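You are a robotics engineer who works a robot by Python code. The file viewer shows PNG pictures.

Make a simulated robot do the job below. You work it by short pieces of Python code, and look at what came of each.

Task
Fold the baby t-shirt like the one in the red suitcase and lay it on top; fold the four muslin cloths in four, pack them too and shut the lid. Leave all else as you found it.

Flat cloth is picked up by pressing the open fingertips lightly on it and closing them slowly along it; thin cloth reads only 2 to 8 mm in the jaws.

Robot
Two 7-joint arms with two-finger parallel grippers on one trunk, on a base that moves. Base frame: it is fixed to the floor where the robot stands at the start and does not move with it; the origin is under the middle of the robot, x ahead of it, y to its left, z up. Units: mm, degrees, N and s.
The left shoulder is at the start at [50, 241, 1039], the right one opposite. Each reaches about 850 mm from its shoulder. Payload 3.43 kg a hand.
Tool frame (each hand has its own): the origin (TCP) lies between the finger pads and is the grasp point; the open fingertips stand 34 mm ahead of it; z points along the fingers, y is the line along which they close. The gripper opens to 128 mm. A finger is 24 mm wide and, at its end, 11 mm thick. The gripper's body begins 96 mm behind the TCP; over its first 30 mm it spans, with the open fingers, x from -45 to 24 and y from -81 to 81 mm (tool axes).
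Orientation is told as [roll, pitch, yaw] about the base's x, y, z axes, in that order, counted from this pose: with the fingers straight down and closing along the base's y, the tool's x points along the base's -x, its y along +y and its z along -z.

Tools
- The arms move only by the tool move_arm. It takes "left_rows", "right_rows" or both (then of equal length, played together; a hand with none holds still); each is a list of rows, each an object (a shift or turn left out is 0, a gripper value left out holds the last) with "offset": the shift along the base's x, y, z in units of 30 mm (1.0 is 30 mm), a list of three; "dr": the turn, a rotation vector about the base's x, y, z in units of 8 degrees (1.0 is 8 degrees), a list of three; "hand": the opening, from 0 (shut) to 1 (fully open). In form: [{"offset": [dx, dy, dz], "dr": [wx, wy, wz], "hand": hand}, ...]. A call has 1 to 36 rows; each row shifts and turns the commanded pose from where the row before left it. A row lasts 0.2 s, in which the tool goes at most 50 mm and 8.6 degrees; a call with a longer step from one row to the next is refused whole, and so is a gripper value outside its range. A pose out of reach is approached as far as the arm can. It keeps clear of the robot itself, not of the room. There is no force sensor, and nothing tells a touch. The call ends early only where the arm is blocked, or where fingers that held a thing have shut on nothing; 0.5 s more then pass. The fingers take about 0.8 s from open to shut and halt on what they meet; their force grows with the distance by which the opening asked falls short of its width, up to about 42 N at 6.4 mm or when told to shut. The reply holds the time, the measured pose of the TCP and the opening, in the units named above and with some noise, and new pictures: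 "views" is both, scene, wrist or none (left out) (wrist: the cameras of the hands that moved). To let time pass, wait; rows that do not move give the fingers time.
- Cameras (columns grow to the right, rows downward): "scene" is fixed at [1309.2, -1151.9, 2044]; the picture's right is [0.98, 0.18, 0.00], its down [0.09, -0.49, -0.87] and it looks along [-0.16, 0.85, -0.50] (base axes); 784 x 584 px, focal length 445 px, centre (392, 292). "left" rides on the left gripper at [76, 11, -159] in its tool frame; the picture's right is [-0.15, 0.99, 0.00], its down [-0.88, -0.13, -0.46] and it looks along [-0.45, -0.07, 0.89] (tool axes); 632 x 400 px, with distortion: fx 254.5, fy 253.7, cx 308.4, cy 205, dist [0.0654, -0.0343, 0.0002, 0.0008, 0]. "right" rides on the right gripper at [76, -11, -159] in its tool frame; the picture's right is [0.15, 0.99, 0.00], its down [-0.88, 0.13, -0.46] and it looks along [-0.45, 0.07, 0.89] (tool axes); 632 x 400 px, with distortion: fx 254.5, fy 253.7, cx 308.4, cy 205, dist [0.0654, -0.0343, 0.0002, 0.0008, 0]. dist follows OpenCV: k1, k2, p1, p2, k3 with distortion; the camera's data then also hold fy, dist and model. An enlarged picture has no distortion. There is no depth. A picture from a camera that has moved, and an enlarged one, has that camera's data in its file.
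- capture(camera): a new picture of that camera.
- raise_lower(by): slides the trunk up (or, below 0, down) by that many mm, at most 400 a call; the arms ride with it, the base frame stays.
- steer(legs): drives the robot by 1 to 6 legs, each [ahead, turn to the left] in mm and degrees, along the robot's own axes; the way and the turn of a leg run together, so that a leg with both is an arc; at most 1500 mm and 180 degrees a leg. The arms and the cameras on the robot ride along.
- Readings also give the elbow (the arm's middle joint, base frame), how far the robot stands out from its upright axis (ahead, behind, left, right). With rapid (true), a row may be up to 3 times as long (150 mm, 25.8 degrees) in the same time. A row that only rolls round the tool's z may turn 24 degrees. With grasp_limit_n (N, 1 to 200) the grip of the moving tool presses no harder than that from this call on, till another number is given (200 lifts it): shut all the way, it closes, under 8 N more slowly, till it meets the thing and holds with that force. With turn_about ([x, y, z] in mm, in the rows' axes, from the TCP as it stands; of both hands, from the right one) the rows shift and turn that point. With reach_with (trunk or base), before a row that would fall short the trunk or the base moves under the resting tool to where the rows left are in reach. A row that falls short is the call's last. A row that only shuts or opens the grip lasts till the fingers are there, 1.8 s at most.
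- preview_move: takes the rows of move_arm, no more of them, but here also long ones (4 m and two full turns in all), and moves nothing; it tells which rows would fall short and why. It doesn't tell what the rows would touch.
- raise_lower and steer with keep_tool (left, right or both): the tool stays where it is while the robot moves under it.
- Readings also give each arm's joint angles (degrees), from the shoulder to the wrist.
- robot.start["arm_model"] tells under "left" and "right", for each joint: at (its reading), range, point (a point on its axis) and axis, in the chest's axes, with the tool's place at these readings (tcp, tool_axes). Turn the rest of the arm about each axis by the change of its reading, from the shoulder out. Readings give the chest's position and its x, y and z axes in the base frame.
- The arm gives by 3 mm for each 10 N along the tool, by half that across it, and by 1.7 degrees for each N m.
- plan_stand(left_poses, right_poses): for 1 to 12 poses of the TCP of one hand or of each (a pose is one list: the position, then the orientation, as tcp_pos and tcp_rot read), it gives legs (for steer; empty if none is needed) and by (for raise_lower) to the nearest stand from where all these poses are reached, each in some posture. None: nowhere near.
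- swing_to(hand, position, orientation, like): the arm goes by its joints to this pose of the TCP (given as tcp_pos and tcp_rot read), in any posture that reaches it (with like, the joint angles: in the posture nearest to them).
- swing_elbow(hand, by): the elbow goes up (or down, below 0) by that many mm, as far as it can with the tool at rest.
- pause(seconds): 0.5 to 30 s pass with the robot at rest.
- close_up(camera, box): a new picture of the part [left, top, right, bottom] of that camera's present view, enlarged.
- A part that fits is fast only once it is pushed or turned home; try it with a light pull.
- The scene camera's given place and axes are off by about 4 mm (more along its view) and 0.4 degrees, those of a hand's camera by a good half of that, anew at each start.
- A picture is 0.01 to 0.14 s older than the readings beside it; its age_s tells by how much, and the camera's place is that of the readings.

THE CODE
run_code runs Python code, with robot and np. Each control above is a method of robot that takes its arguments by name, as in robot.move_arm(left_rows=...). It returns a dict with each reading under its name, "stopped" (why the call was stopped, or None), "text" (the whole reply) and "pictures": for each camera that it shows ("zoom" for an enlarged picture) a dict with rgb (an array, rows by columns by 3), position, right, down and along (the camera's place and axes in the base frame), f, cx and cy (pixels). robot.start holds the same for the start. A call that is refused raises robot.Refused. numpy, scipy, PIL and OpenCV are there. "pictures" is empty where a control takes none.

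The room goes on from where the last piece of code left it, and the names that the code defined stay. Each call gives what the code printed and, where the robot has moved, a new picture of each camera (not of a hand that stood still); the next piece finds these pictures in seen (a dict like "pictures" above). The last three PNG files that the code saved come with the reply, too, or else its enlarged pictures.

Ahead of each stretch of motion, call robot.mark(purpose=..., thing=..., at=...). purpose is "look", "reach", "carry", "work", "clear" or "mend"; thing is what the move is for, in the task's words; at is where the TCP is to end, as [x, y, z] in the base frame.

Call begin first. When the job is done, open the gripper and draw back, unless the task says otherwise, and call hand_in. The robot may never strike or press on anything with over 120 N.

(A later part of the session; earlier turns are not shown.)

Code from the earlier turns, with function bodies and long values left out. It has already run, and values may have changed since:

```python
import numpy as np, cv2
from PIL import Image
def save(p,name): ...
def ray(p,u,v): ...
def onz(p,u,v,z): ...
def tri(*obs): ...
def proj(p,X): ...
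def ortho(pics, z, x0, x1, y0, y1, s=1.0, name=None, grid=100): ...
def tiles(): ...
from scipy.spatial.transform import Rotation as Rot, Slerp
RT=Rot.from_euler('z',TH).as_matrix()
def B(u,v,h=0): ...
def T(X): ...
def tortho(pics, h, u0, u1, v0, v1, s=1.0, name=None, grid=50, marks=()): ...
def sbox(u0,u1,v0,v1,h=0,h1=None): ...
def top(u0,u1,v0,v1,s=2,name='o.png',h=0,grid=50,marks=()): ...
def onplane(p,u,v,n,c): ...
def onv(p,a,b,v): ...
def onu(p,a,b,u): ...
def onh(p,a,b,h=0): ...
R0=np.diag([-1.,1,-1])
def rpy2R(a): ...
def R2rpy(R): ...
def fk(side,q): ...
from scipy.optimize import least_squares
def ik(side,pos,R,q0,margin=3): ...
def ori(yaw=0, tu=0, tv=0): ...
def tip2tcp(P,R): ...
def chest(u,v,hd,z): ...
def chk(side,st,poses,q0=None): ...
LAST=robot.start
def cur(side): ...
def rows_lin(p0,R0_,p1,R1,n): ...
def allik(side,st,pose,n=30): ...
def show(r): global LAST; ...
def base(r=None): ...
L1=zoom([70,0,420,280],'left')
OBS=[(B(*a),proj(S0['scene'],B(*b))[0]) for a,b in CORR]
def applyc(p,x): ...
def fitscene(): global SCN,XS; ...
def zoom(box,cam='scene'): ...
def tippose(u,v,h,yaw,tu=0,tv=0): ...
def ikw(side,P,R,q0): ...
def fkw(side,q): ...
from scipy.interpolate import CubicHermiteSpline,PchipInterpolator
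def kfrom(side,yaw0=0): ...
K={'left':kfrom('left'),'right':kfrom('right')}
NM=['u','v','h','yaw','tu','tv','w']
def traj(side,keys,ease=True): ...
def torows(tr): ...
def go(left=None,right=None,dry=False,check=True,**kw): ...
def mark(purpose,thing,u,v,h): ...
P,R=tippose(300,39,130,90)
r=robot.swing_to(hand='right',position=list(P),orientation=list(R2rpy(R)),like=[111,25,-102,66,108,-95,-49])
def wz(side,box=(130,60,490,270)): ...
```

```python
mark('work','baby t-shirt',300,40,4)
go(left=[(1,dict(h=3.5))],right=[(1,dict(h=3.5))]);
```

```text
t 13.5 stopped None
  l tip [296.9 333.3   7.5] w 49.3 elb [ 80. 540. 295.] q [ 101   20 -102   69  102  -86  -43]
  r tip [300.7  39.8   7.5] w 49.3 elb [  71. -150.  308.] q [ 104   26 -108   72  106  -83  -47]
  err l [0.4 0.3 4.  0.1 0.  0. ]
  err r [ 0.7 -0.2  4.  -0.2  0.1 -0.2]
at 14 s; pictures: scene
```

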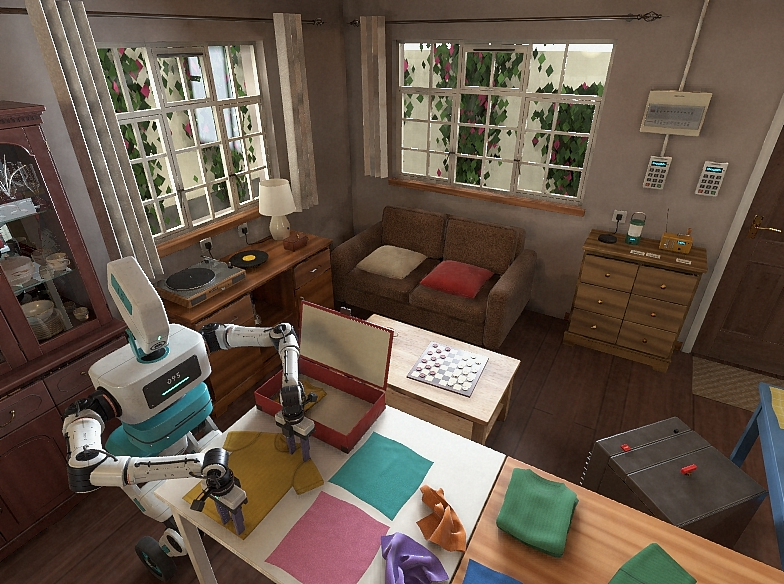

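```python
pz=robot.close_up(camera='scene',box=[200,490,280,550])['pictures']['zoom']
CAL1=(pz,dict(LAST))
go(left=[(8,dict(w=0,h=4.5)),(2,dict(h=5))],right=[(8,dict(w=0,h=4.5)),(2,dict(h=5))]);
save(zoom((230,120,400,230),'left'),'o.png');save(zoom((220,110,390,220),'right'),'o2.png');save(zoom((200,490,280,550)),'o3.png')
```

```text
t 17.7 stopped None
  l tip [296.8 332.7   7.8] w 3.8 elb [ 80. 540. 295.] q [ 101   20 -102   69  102  -86  -42]
  r tip [300.4  40.4   7.8] w 3.8 elb [  70. -151.  308.] q [ 104   27 -108   73  105  -83  -47]
  err l [ 0.3 -0.3  2.8  0.1  0.2  0. ]
  err r [0.4 0.4 2.8 0.2 0.3 0.1]
at 18 s; pictures: scene, right, left, o.png, o2.png, o3.png
```

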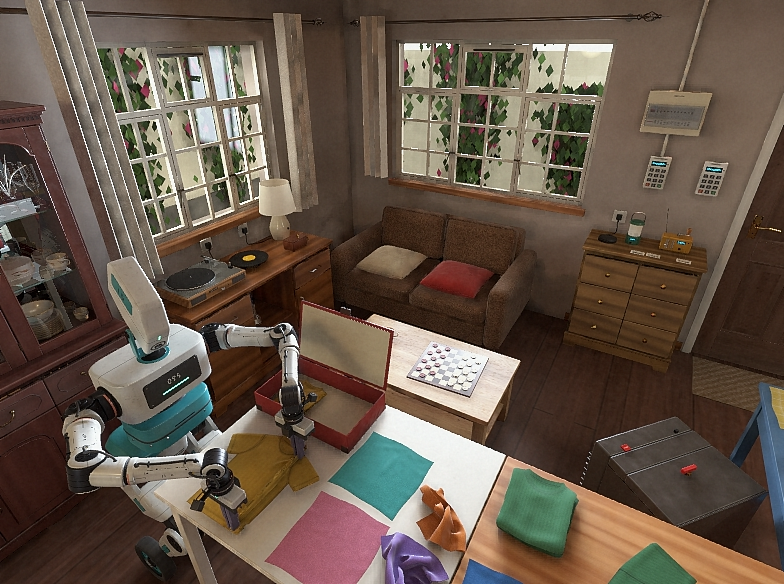

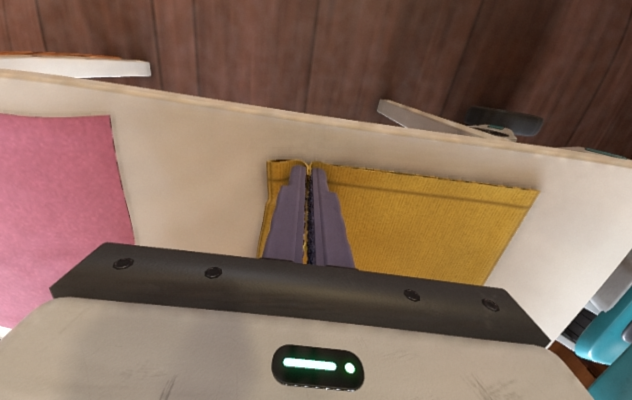

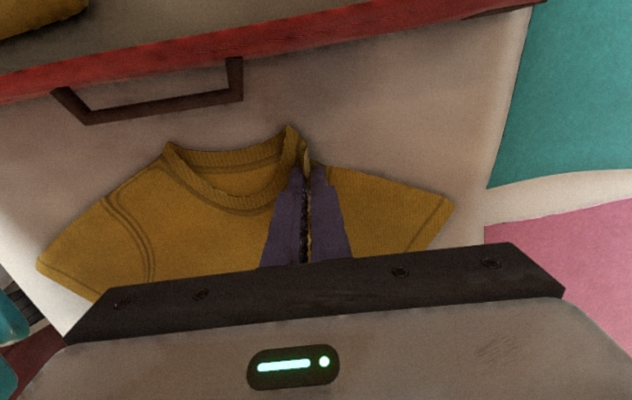

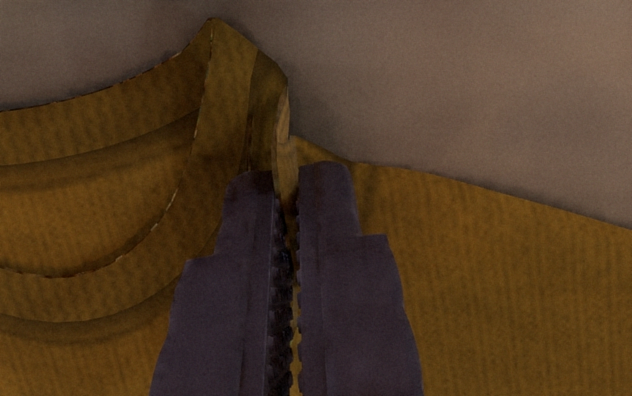

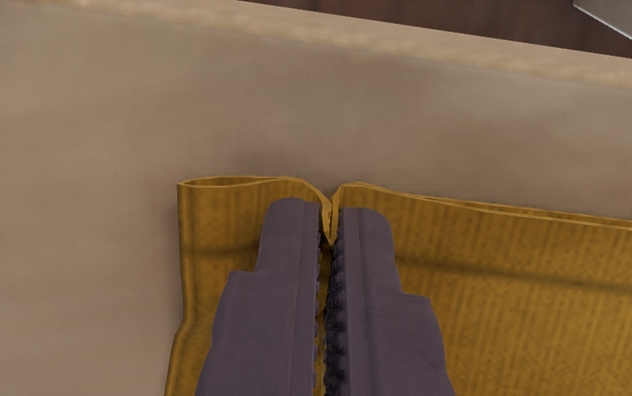

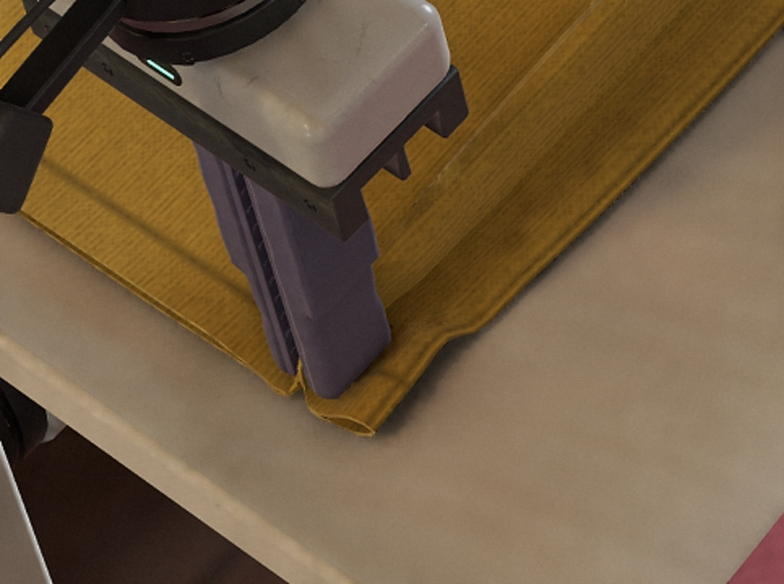

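```python
# refit the scene camera with the true table height (800)
Lc=np.array(L1['position'])
def relift(u,v,z):
    X=B(u,v,0);return Lc+(X-Lc)*(z-Lc[2])/(X[2]-Lc[2])
LP=[((-8.5,-9),800),((90,19.5),803),((50,211),804),((87,227),803),((175,382),803),((361,231),803),((401,216),804),((437,428),800)]
OBS=[(relift(*a,z),uv) for (a,z),(X,uv) in zip(LP,OBS)]
ZT=800.
for s in K: K[s][2]-=5
fitscene()
mark('work','baby t-shirt',415,40,295)
up=[(2,dict(h=18)),(4,dict(u=322,h=120,tu=10)),(4,dict(u=380,h=228,tu=26)),(4,dict(u=415,h=292,tu=35))]
go(left=up,right=up);
save(zoom((190,370,400,560)),'o3.png')
```

```text
scene corr [0.01, 0.14, 0.4, -4.2, 4.5, -2.69] res px [-0.1 -0.1  0.2 -0.1  0.1  0.3 -0.1  0.2 -0.1  0.1 -0.1 -0.2  0.1 -0.
 -0.2 -0. ]
t 21.0 stopped None
  l tip [415.2 333.2 291.9] w 3.5 elb [ 44. 512. 403.] q [123  14 -96  55  92 -83 -50]
  r tip [415.7  40.7 291.7] w 3.5 elb [  31. -126.  410.] q [ 126   22 -102   60   97  -80  -52]
  err l [ 0.2  0.2 -0.1  0.1  0.1 -0.2]
  err r [ 0.7  0.7 -0.3 -0.   0.2  0. ]
at 22 s; pictures: scene, right, left, o3.png
```

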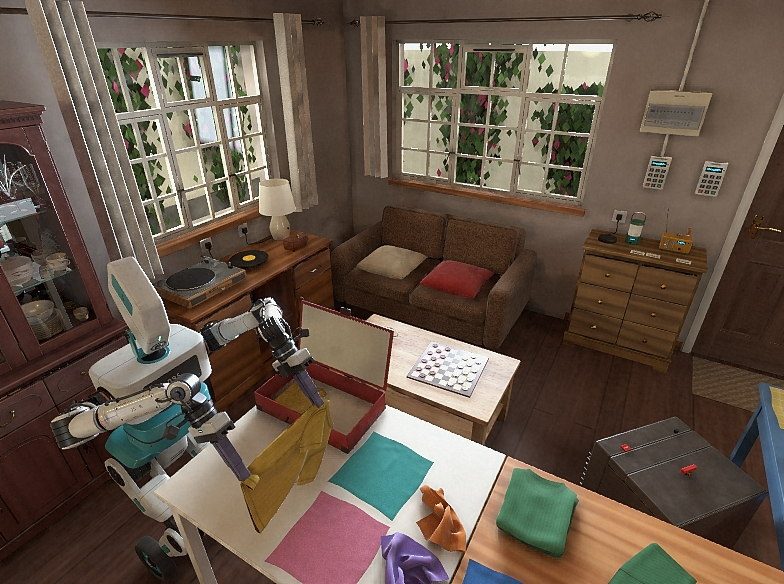

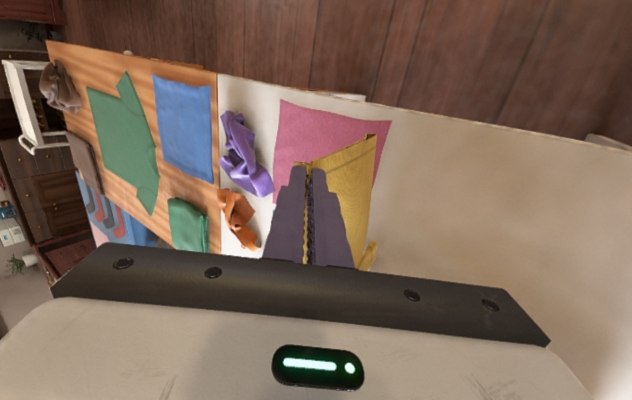

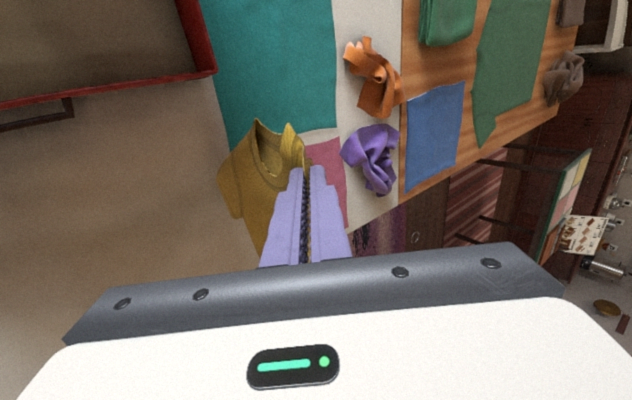

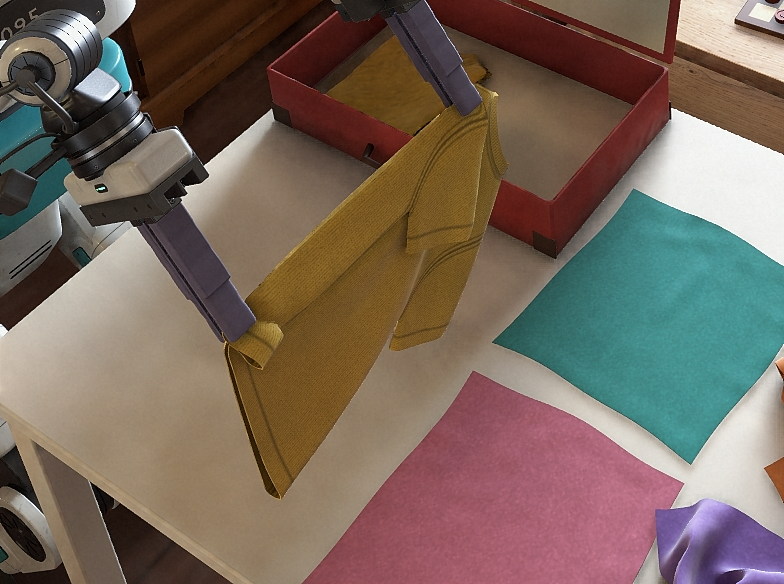

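```python
save(zoom((225,460,295,520)),'o.png')
CR1=zoom((190,90,310,260),'right');CL1=zoom((310,25,430,205),'left')
save(zoom((280,130,390,215),'right'),'o2.png')
a=tortho(CR1,15,660,960,0,500,1.8);b=tortho(CL1,15,660,960,0,500,1.8);Image.fromarray(np.hstack([a,b])).save('o3.png')
```

```text
at 26 s; pictures: o.png, o2.png, o3.png
```

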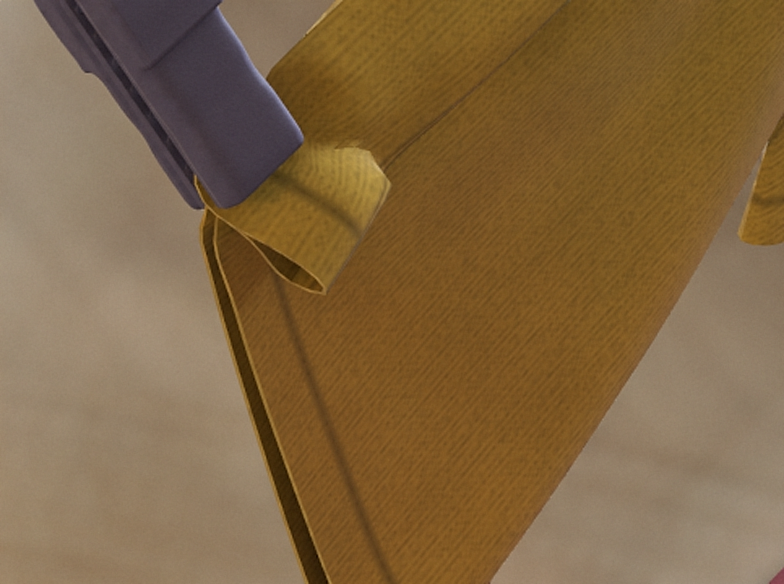

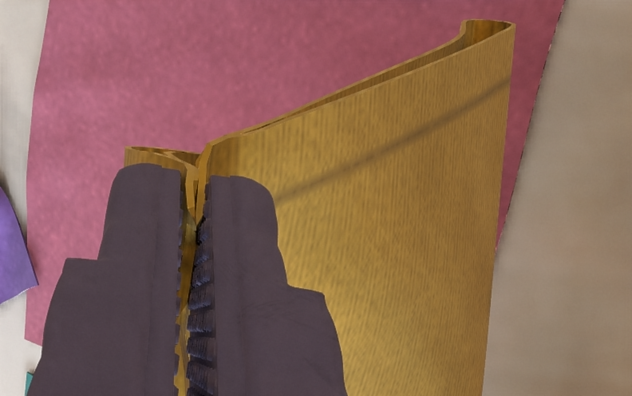

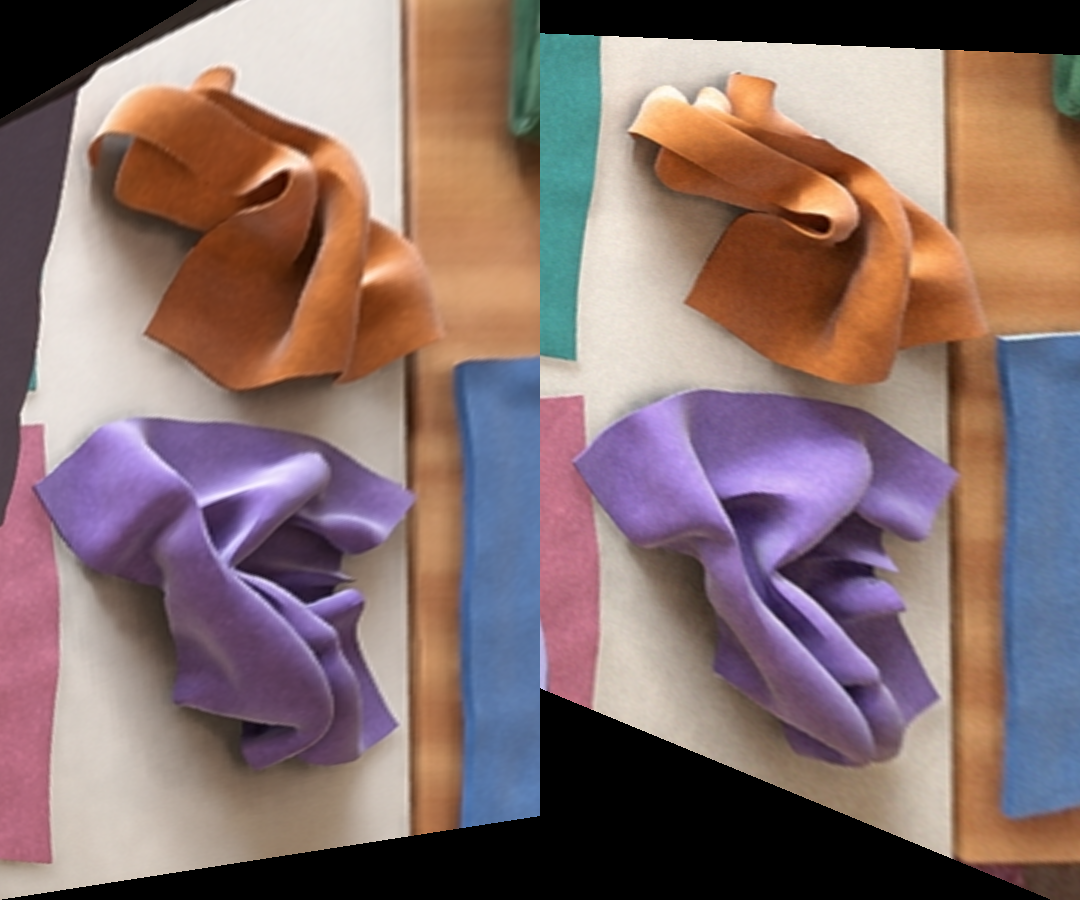

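```python
dn=[(3,dict(u=402,h=255)),(4,dict(u=300,h=160,tu=33)),(4,dict(u=200,h=70,tu=30)),(5,dict(u=124,h=17,tu=28))]
mark('work','baby t-shirt',124,40,17)
go(left=dn,right=dn);
p=top(-30,470,-30,450,2,'o.png',h=4)
```

```text
PREVIEW: right hand would fall short: row 16 (row 16: joint 4 at its end (1 is at the shoulder); short by 9.0 mm and 0.0 degrees; the last pose is in reach with the trunk moved by -50.0 mm; with reach_with the robot looks for a place from which the rows are in reach)
Traceback (most recent call last):
  File "code24", line 4, in <module>
    go(left=dn,right=dn);
    ~~^^^^^^^^^^^^^^^^^^
  File "code17", line 42, in go
    if not dry: raise RuntimeError('not in reach')
                ^^^^^^^^^^^^^^^^^^^^^^^^^^^^^^^^^^
RuntimeError: not in reach
at 27 s; pictures: scene
```

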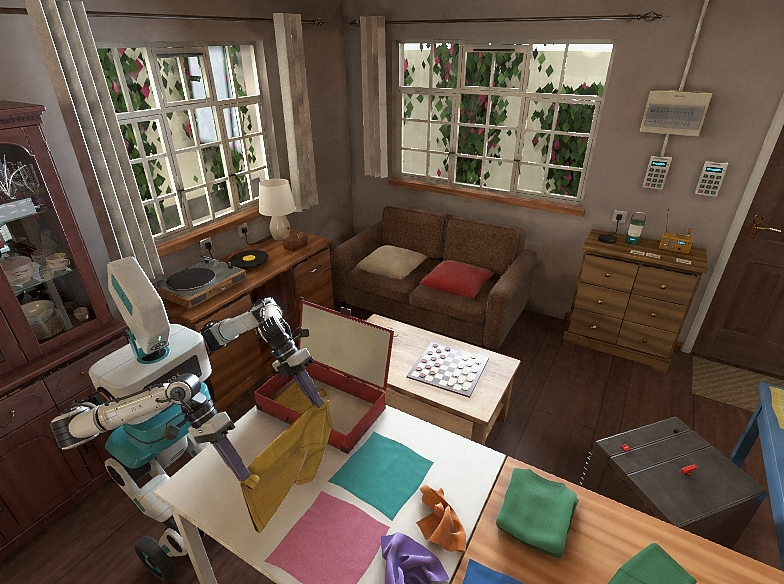

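```python
dn=[(3,dict(u=402,h=255)),(4,dict(u=300,h=160,tu=31)),(4,dict(u=200,h=70,tu=25)),(5,dict(u=126,h=15,tu=20))]
go(left=dn,right=dn);
p=top(-30,470,-30,450,2,'o.png',h=4)
save(zoom((200,110,420,250),'left'),'o2.png');save(zoom((200,100,420,240),'right'),'o3.png')
```

```text
t 33.7 stopped None
  l tip [126.3 333.1  15.7] w 3.5 elb [ 24. 624. 340.] q [ 114   37 -107  134   82  -77    7]
  r tip [126.4  39.9  14.8] w 3.5 elb [ -12. -247.  344.] q [ 120   48 -115  138   82  -74    1]
  err l [ 0.3  0.1  0.7  0.2 -0.1  0.3]
  err r [ 0.4 -0.1 -0.2 -0.2 -0.  -0.1]
at 34 s; pictures: scene, right, left, o.png, o2.png, o3.png
```

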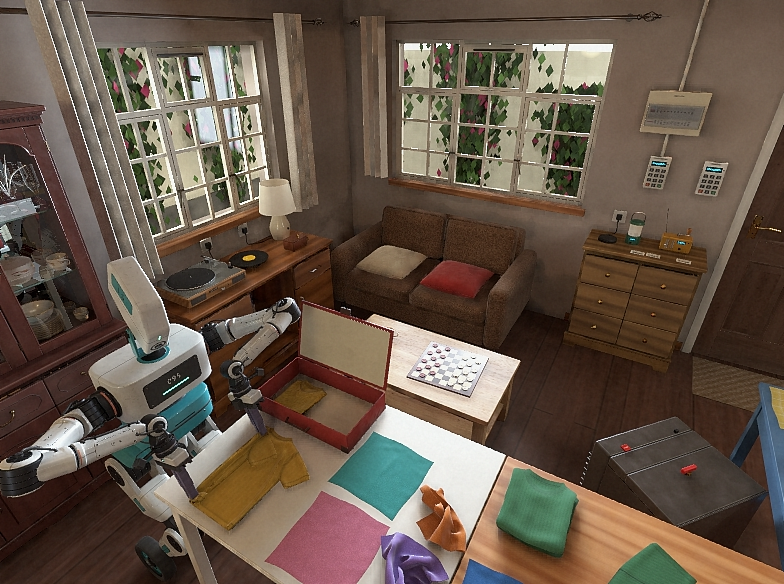

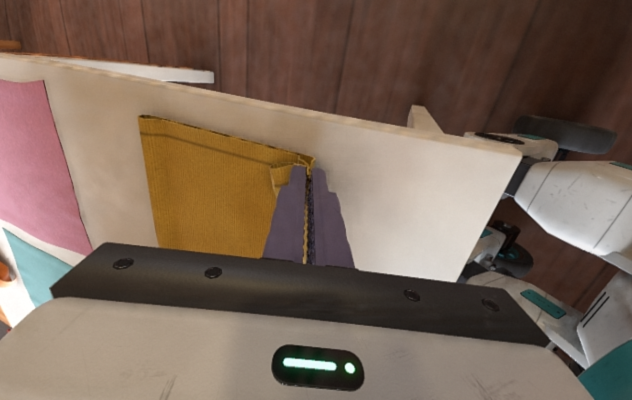

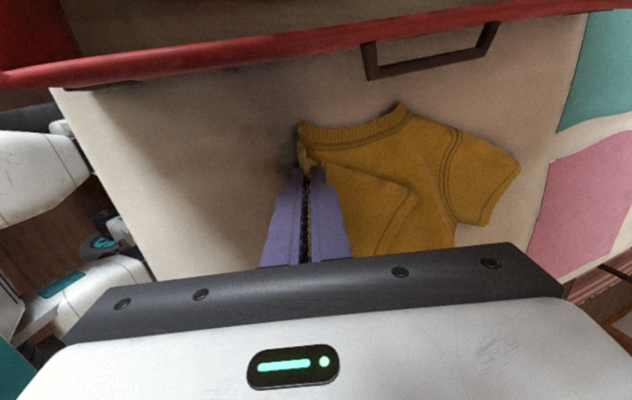

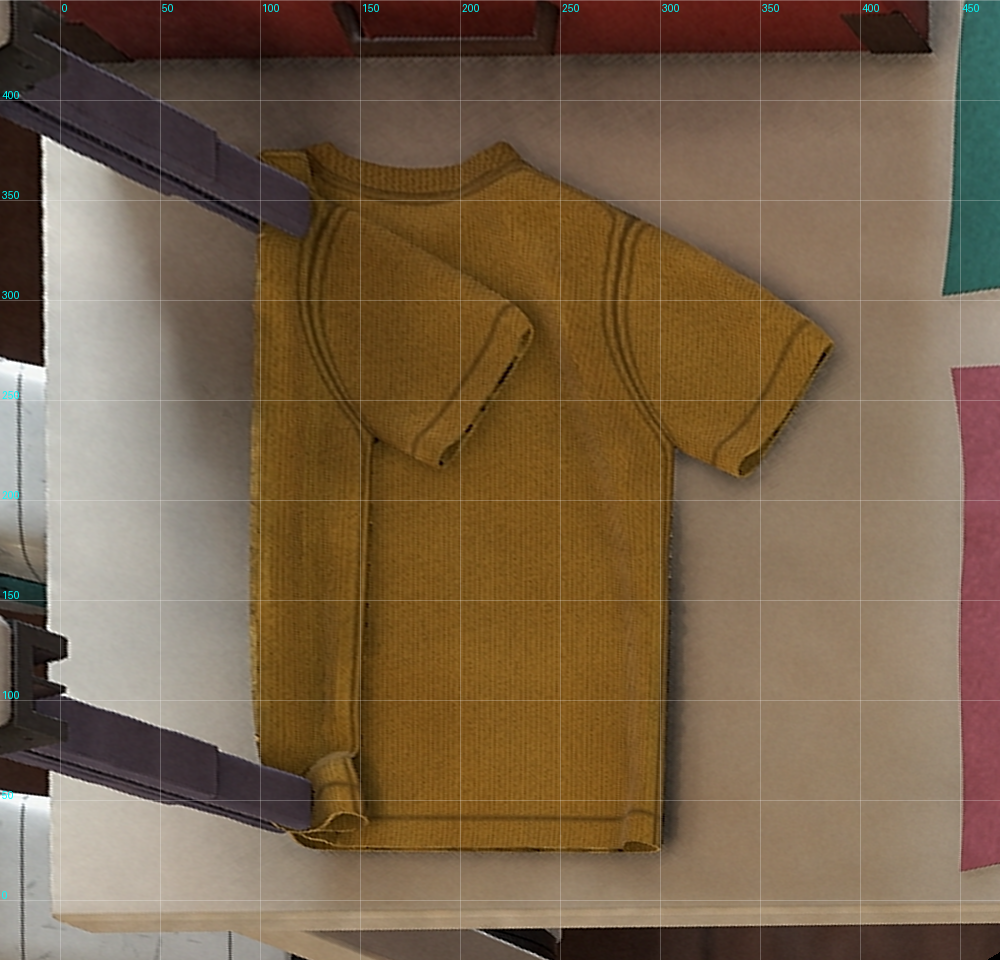

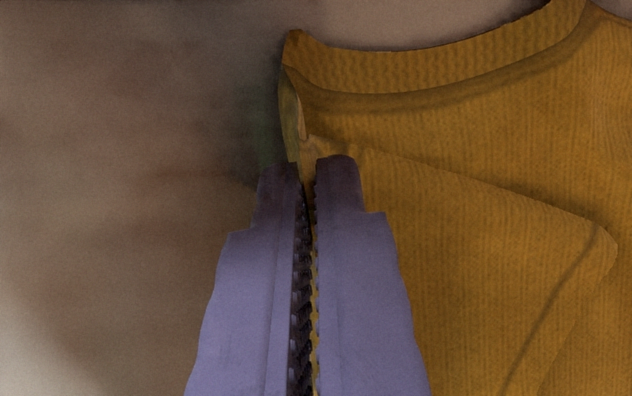

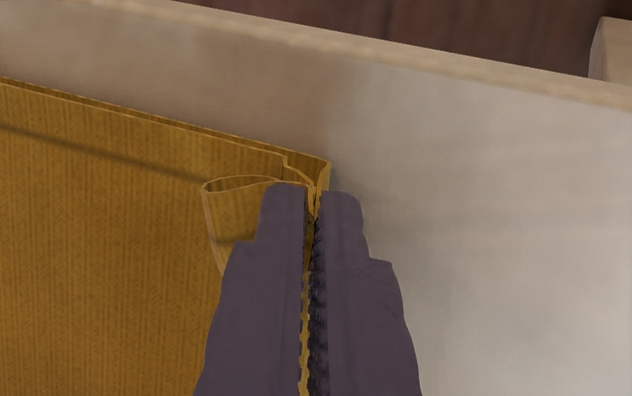

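```python
mark('clear','baby t-shirt',126,40,70)
go(left=[(3,dict(w=30,h=18)),(2,dict(h=20)),(3,dict(h=62,u=124,tu=14)),(6,dict(u=270,v=290,h=70,tu=4,w=36)),(5,dict(u=342,v=258,h=35,tu=0))],
   right=[(3,dict(w=30,h=18)),(2,dict(h=20)),(3,dict(h=62,u=124,tu=14)),(6,dict(u=235,h=65,tu=4)),(5,dict(u=279,h=35,tu=0))]);
p=top(-30,470,-30,450,2,'o.png',h=4)
a=tortho([wz('left',(100,40,500,270))],3,200,450,200,400,3,'o2.png',marks=[(324,258),(360,258)])
b=tortho([wz('right',(100,80,560,270))],3,70,370,-20,140,3,'o3.png',marks=[(264,40),(294,40)])
```

```text
t 38.6 stopped None
  l tip [342.2 257.5  35.5] w 34.2 elb [ 92. 425. 292.] q [ 101   -2 -101   37  106  -91  -53]
  r tip [279.8  40.1  35.1] w 30.2 elb [  58. -162.  328.] q [ 110   29 -110   78  109  -84  -44]
  err l [ 0.2 -0.5  0.5 -0.1  0.1 -0.2]
  err r [0.8 0.1 0.1 0.1 0.  0. ]
at 39 s; pictures: scene, right, left, o.png, o2.png, o3.png
```

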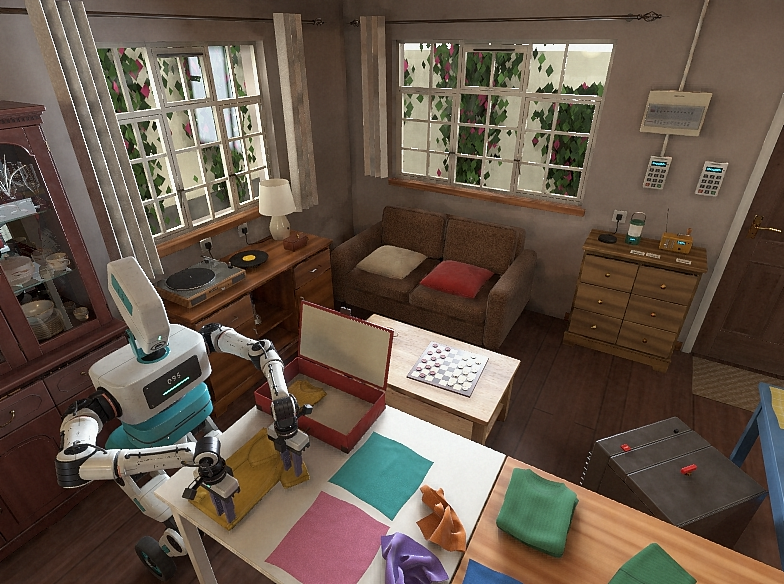

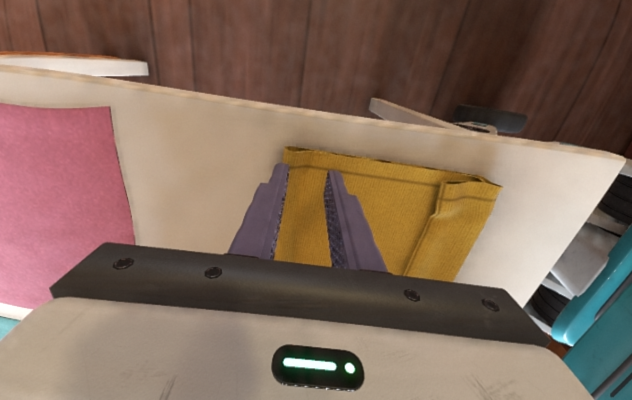

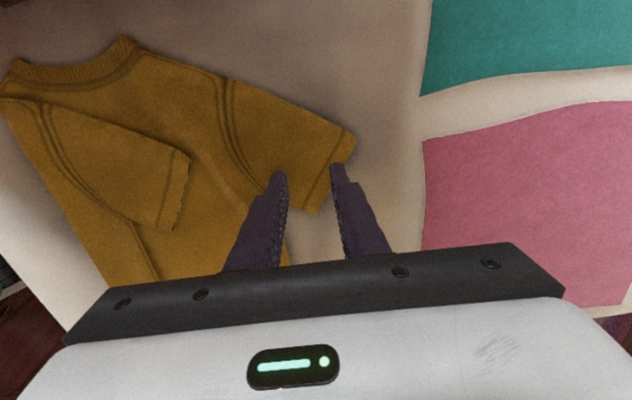

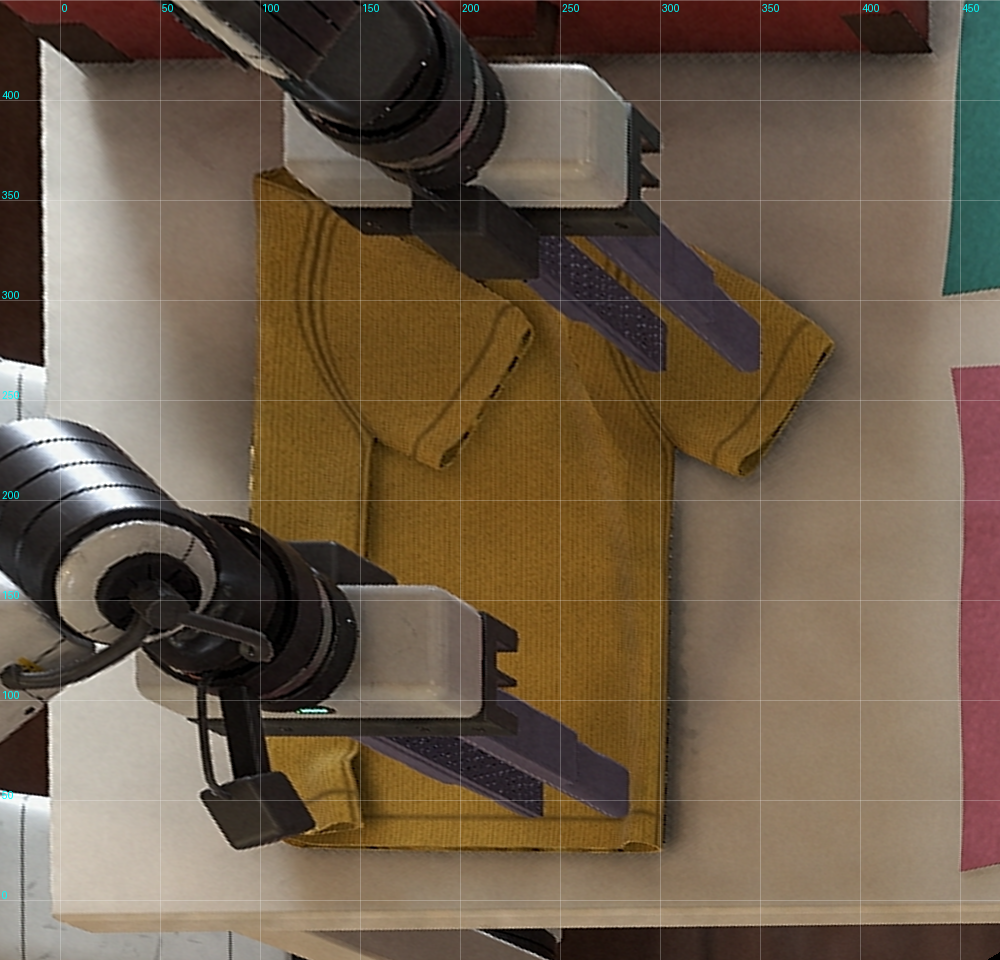

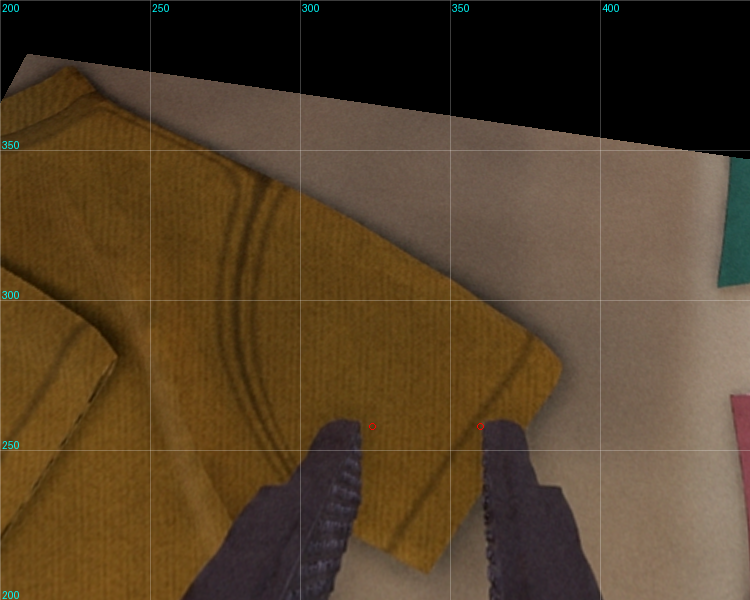

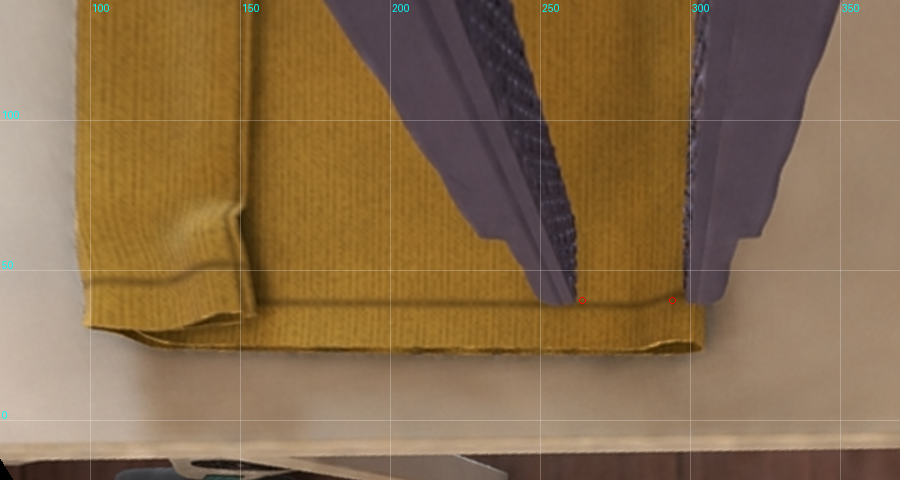

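```python
def pinch_keys(side,du=0,dv=0,hp=-1.0,n=6,wend=4):
    # touch down, then close while shifting so that the inner finger stays where it is
    k=K[side];w=k[6]
    return [(3,dict(h=hp+9)),(2,dict(h=hp)),(1,dict(w=w*(n-1)/n,dh=0.1)),(n-1,dict(w=0,du=du*(n-1)/n,dv=dv*(n-1)/n,dh=0.4)),(1,dict(du=du/n,dv=dv/n,dh=0.2)),(2,dict(dh=0.3))]
mark('reach','baby t-shirt',280,39,0)
kl=pinch_keys('left',du=-15);kr=pinch_keys('right',du=-13)
kl[0][1].update(u=343,v=259);kr[0][1].update(u=279.5,v=39)
go(left=kl,right=kr);
save(zoom((200,110,420,250),'left'),'o2.png');save(zoom((200,100,420,240),'right'),'o3.png');save(zoom((190,430,330,540)),'o.png')
```

```text
t 42.7 stopped None
  l tip [329.7 259.1   2.8] w 2.9 elb [ 94. 448. 283.] q [  99    3 -103   47  105  -87  -47]
  r tip [268.2  39.    2.7] w 3.2 elb [  57. -172.  318.] q [ 108   31 -111   84  106  -80  -41]
  err l [1.7 0.1 2.8 0.3 0.5 0. ]
  err r [ 1.7 -0.   2.7 -0.2  0.5 -0. ]
at 43 s; pictures: scene, right, left, o2.png, o3.png, o.png
```

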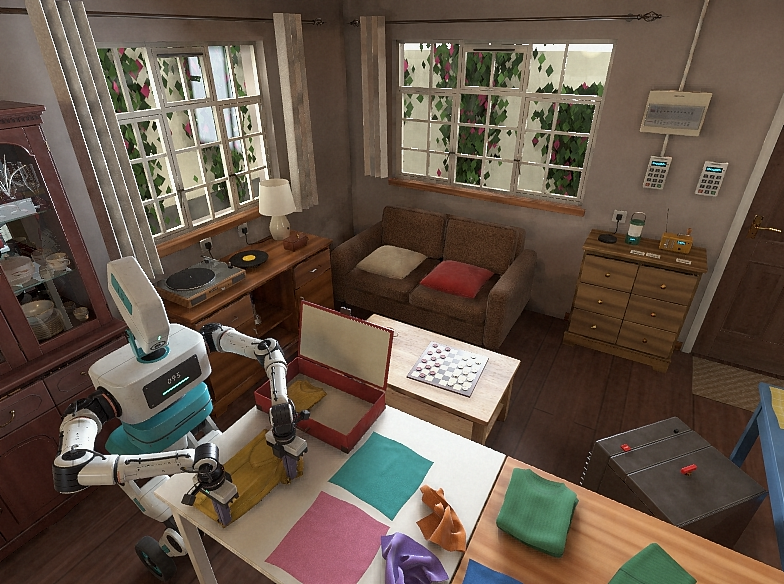

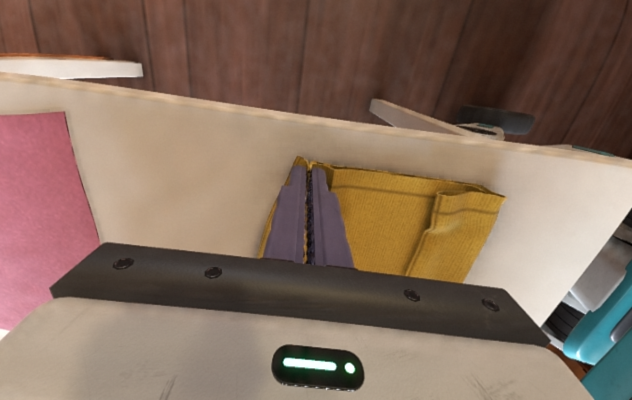

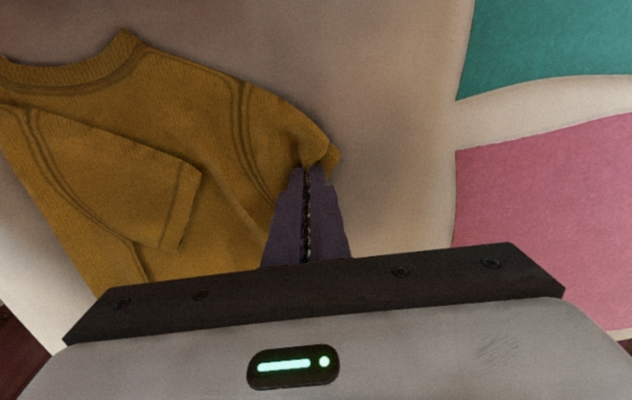

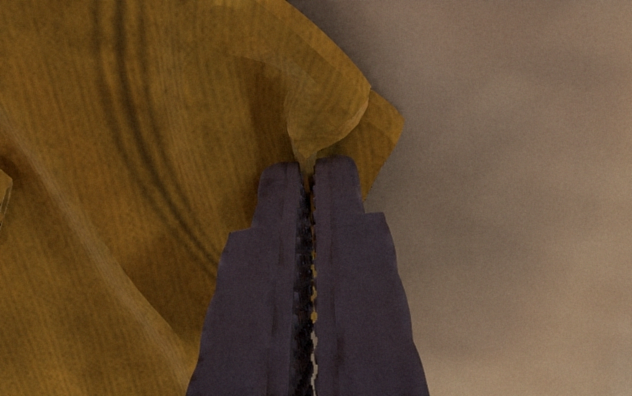

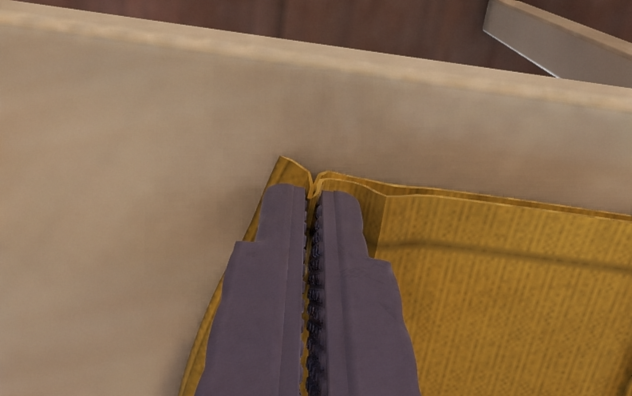

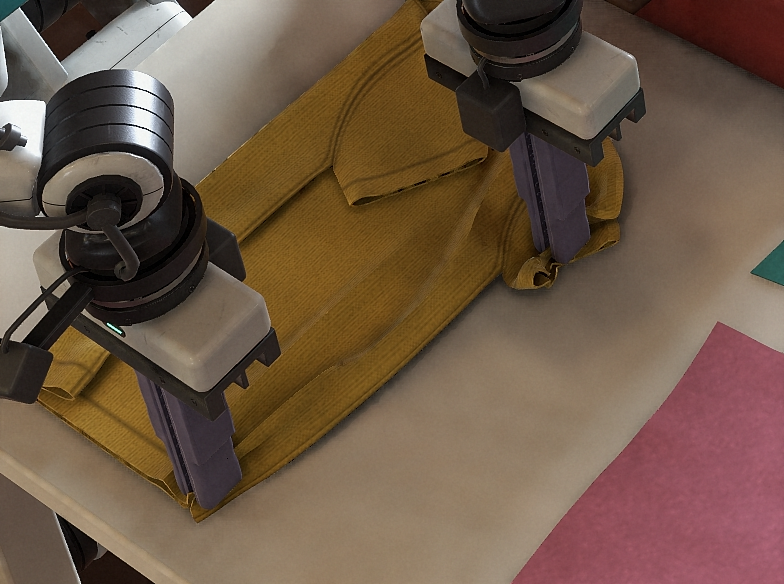

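```python
mark('work','baby t-shirt',182,259,20)
go(left=[(2,dict(h=18,u=320)),(5,dict(u=256,h=74,tu=15)),(4,dict(u=205,h=50,tu=29)),(4,dict(u=182,h=21,tu=36))],
   right=[(2,dict(h=10,u=265)),(5,dict(u=248,h=32,tu=24)),(4,dict(u=236,h=26,tu=43)),(4,dict(u=232,h=18,tu=50))]);
p=top(-30,470,-30,450,2,'o.png',h=6)
save(zoom((200,110,420,250),'left'),'o2.png');save(zoom((200,100,420,240),'right'),'o3.png')
```

```text
t 46.1 stopped None
  l tip [182.4 258.8  21.8] w 2.9 elb [ 62. 532. 360.] q [ 115   18 -112  128   66  -77   24]
  r tip [232.5  39.   18.2] w 2.9 elb [  13. -236.  311.] q [ 111   45 -124  139   34  -77   19]
  err l [ 0.4 -0.2  0.8  0.3 -0.2 -0. ]
  err r [ 0.5 -0.   0.2 -0.  -0.1 -0.2]
at 48 s; pictures: scene, right, left, o.png, o2.png, o3.png
```

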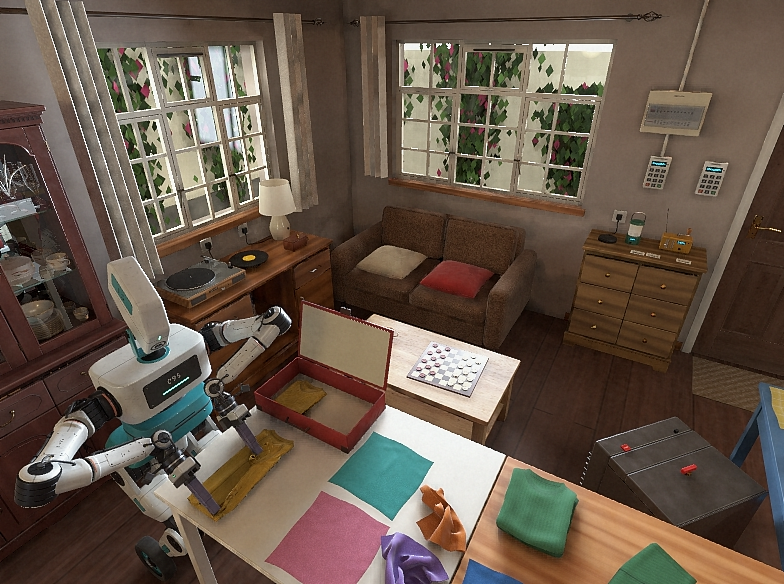

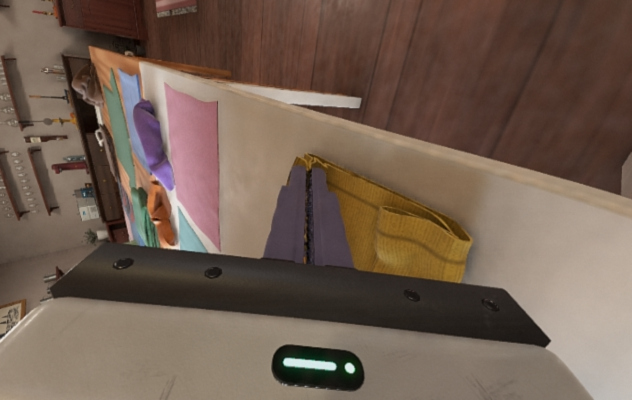

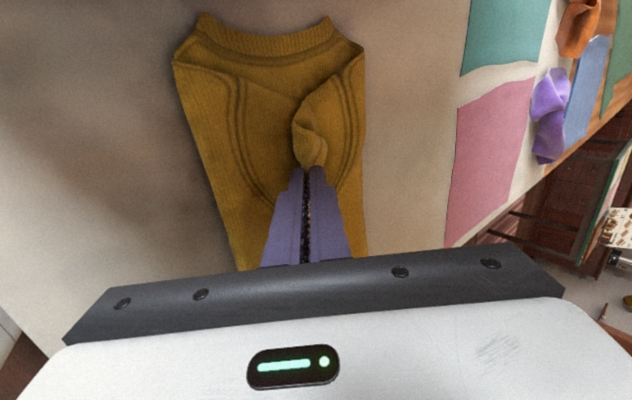

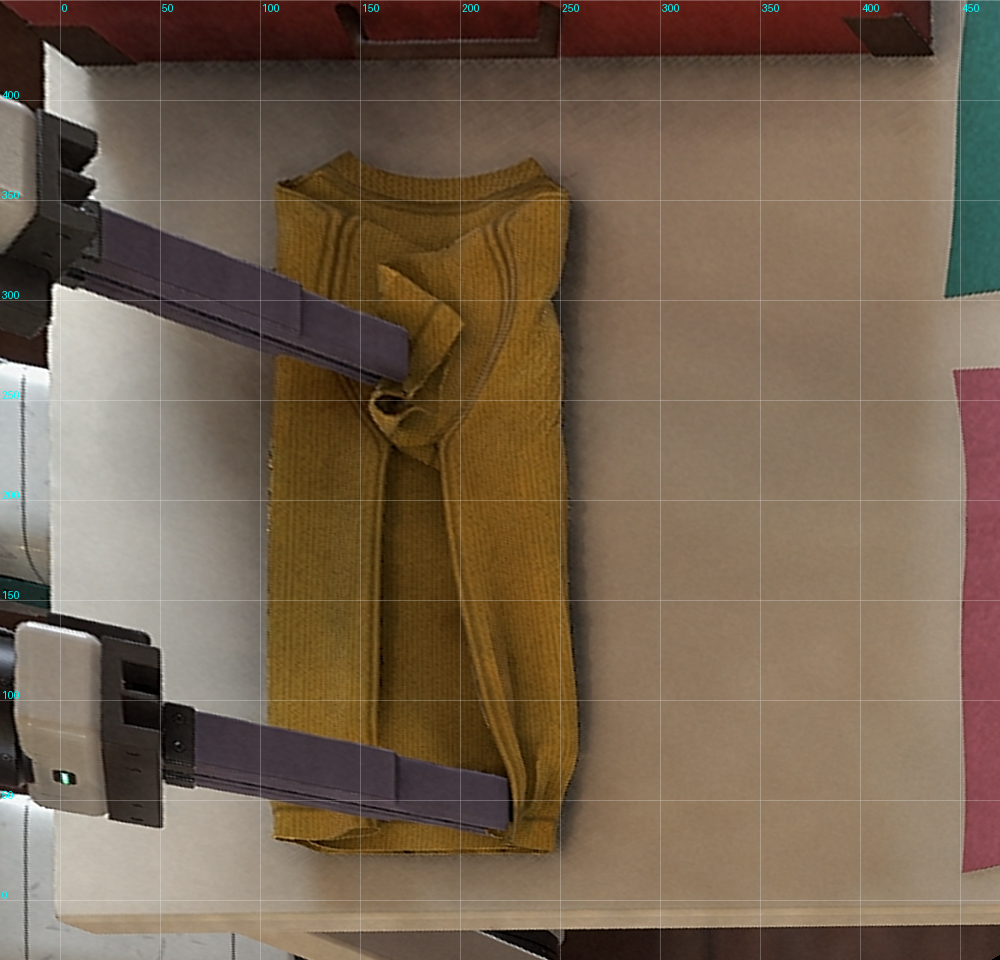

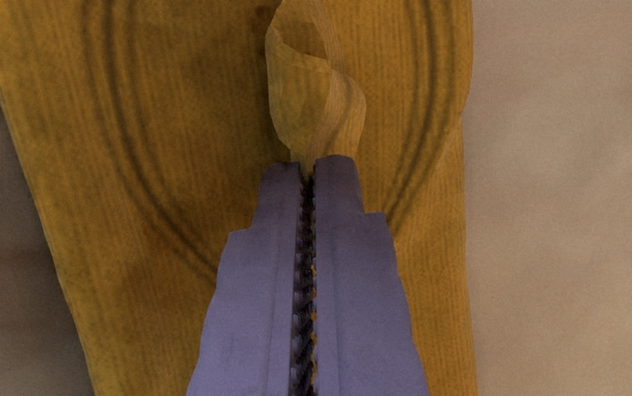

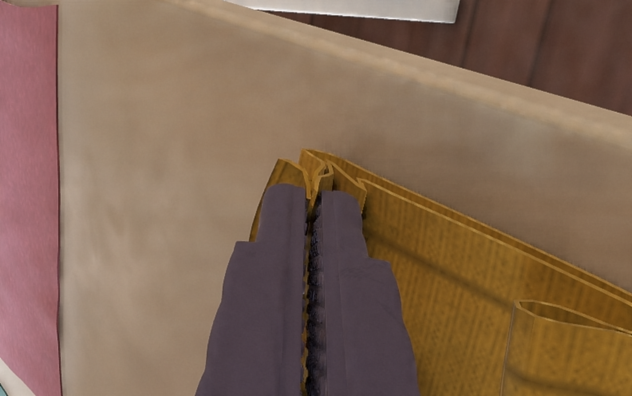

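```python
mark('clear','baby t-shirt',200,40,70)
go(left=[(3,dict(w=30,h=28,u=178)),(2,dict(u=172,h=29,tu=31)),(4,dict(u=145,h=40,tu=18)),(4,dict(u=140,h=95,tu=8))],
   right=[(3,dict(w=28,h=25,u=230,tu=47)),(2,dict(u=226,h=25,tu=42)),(4,dict(u=200,h=32,tu=27)),(4,dict(u=200,h=85,tu=12))]);
p=top(-30,470,-30,450,2,'o.png',h=6)
save(zoom((200,40,440,250),'left'),'o2.png');save(zoom((200,60,440,240),'right'),'o3.png')
```

```text
t 51.5 stopped None
  l tip [140.2 258.6  95.6] w 29.9 elb [ 45. 554. 378.] q [119  23 -98 108 108 -84  -7]
  r tip [200.4  38.8  86. ] w 27.8 elb [  -2. -224.  369.] q [ 124   42 -110  111  103  -80  -24]
  err l [ 0.2 -0.4  0.6  0.   0.  -0.1]
  err r [ 0.4 -0.2  1.   0.1 -0.   0.2]
at 51 s; pictures: scene, right, left, o.png, o2.png, o3.png
```

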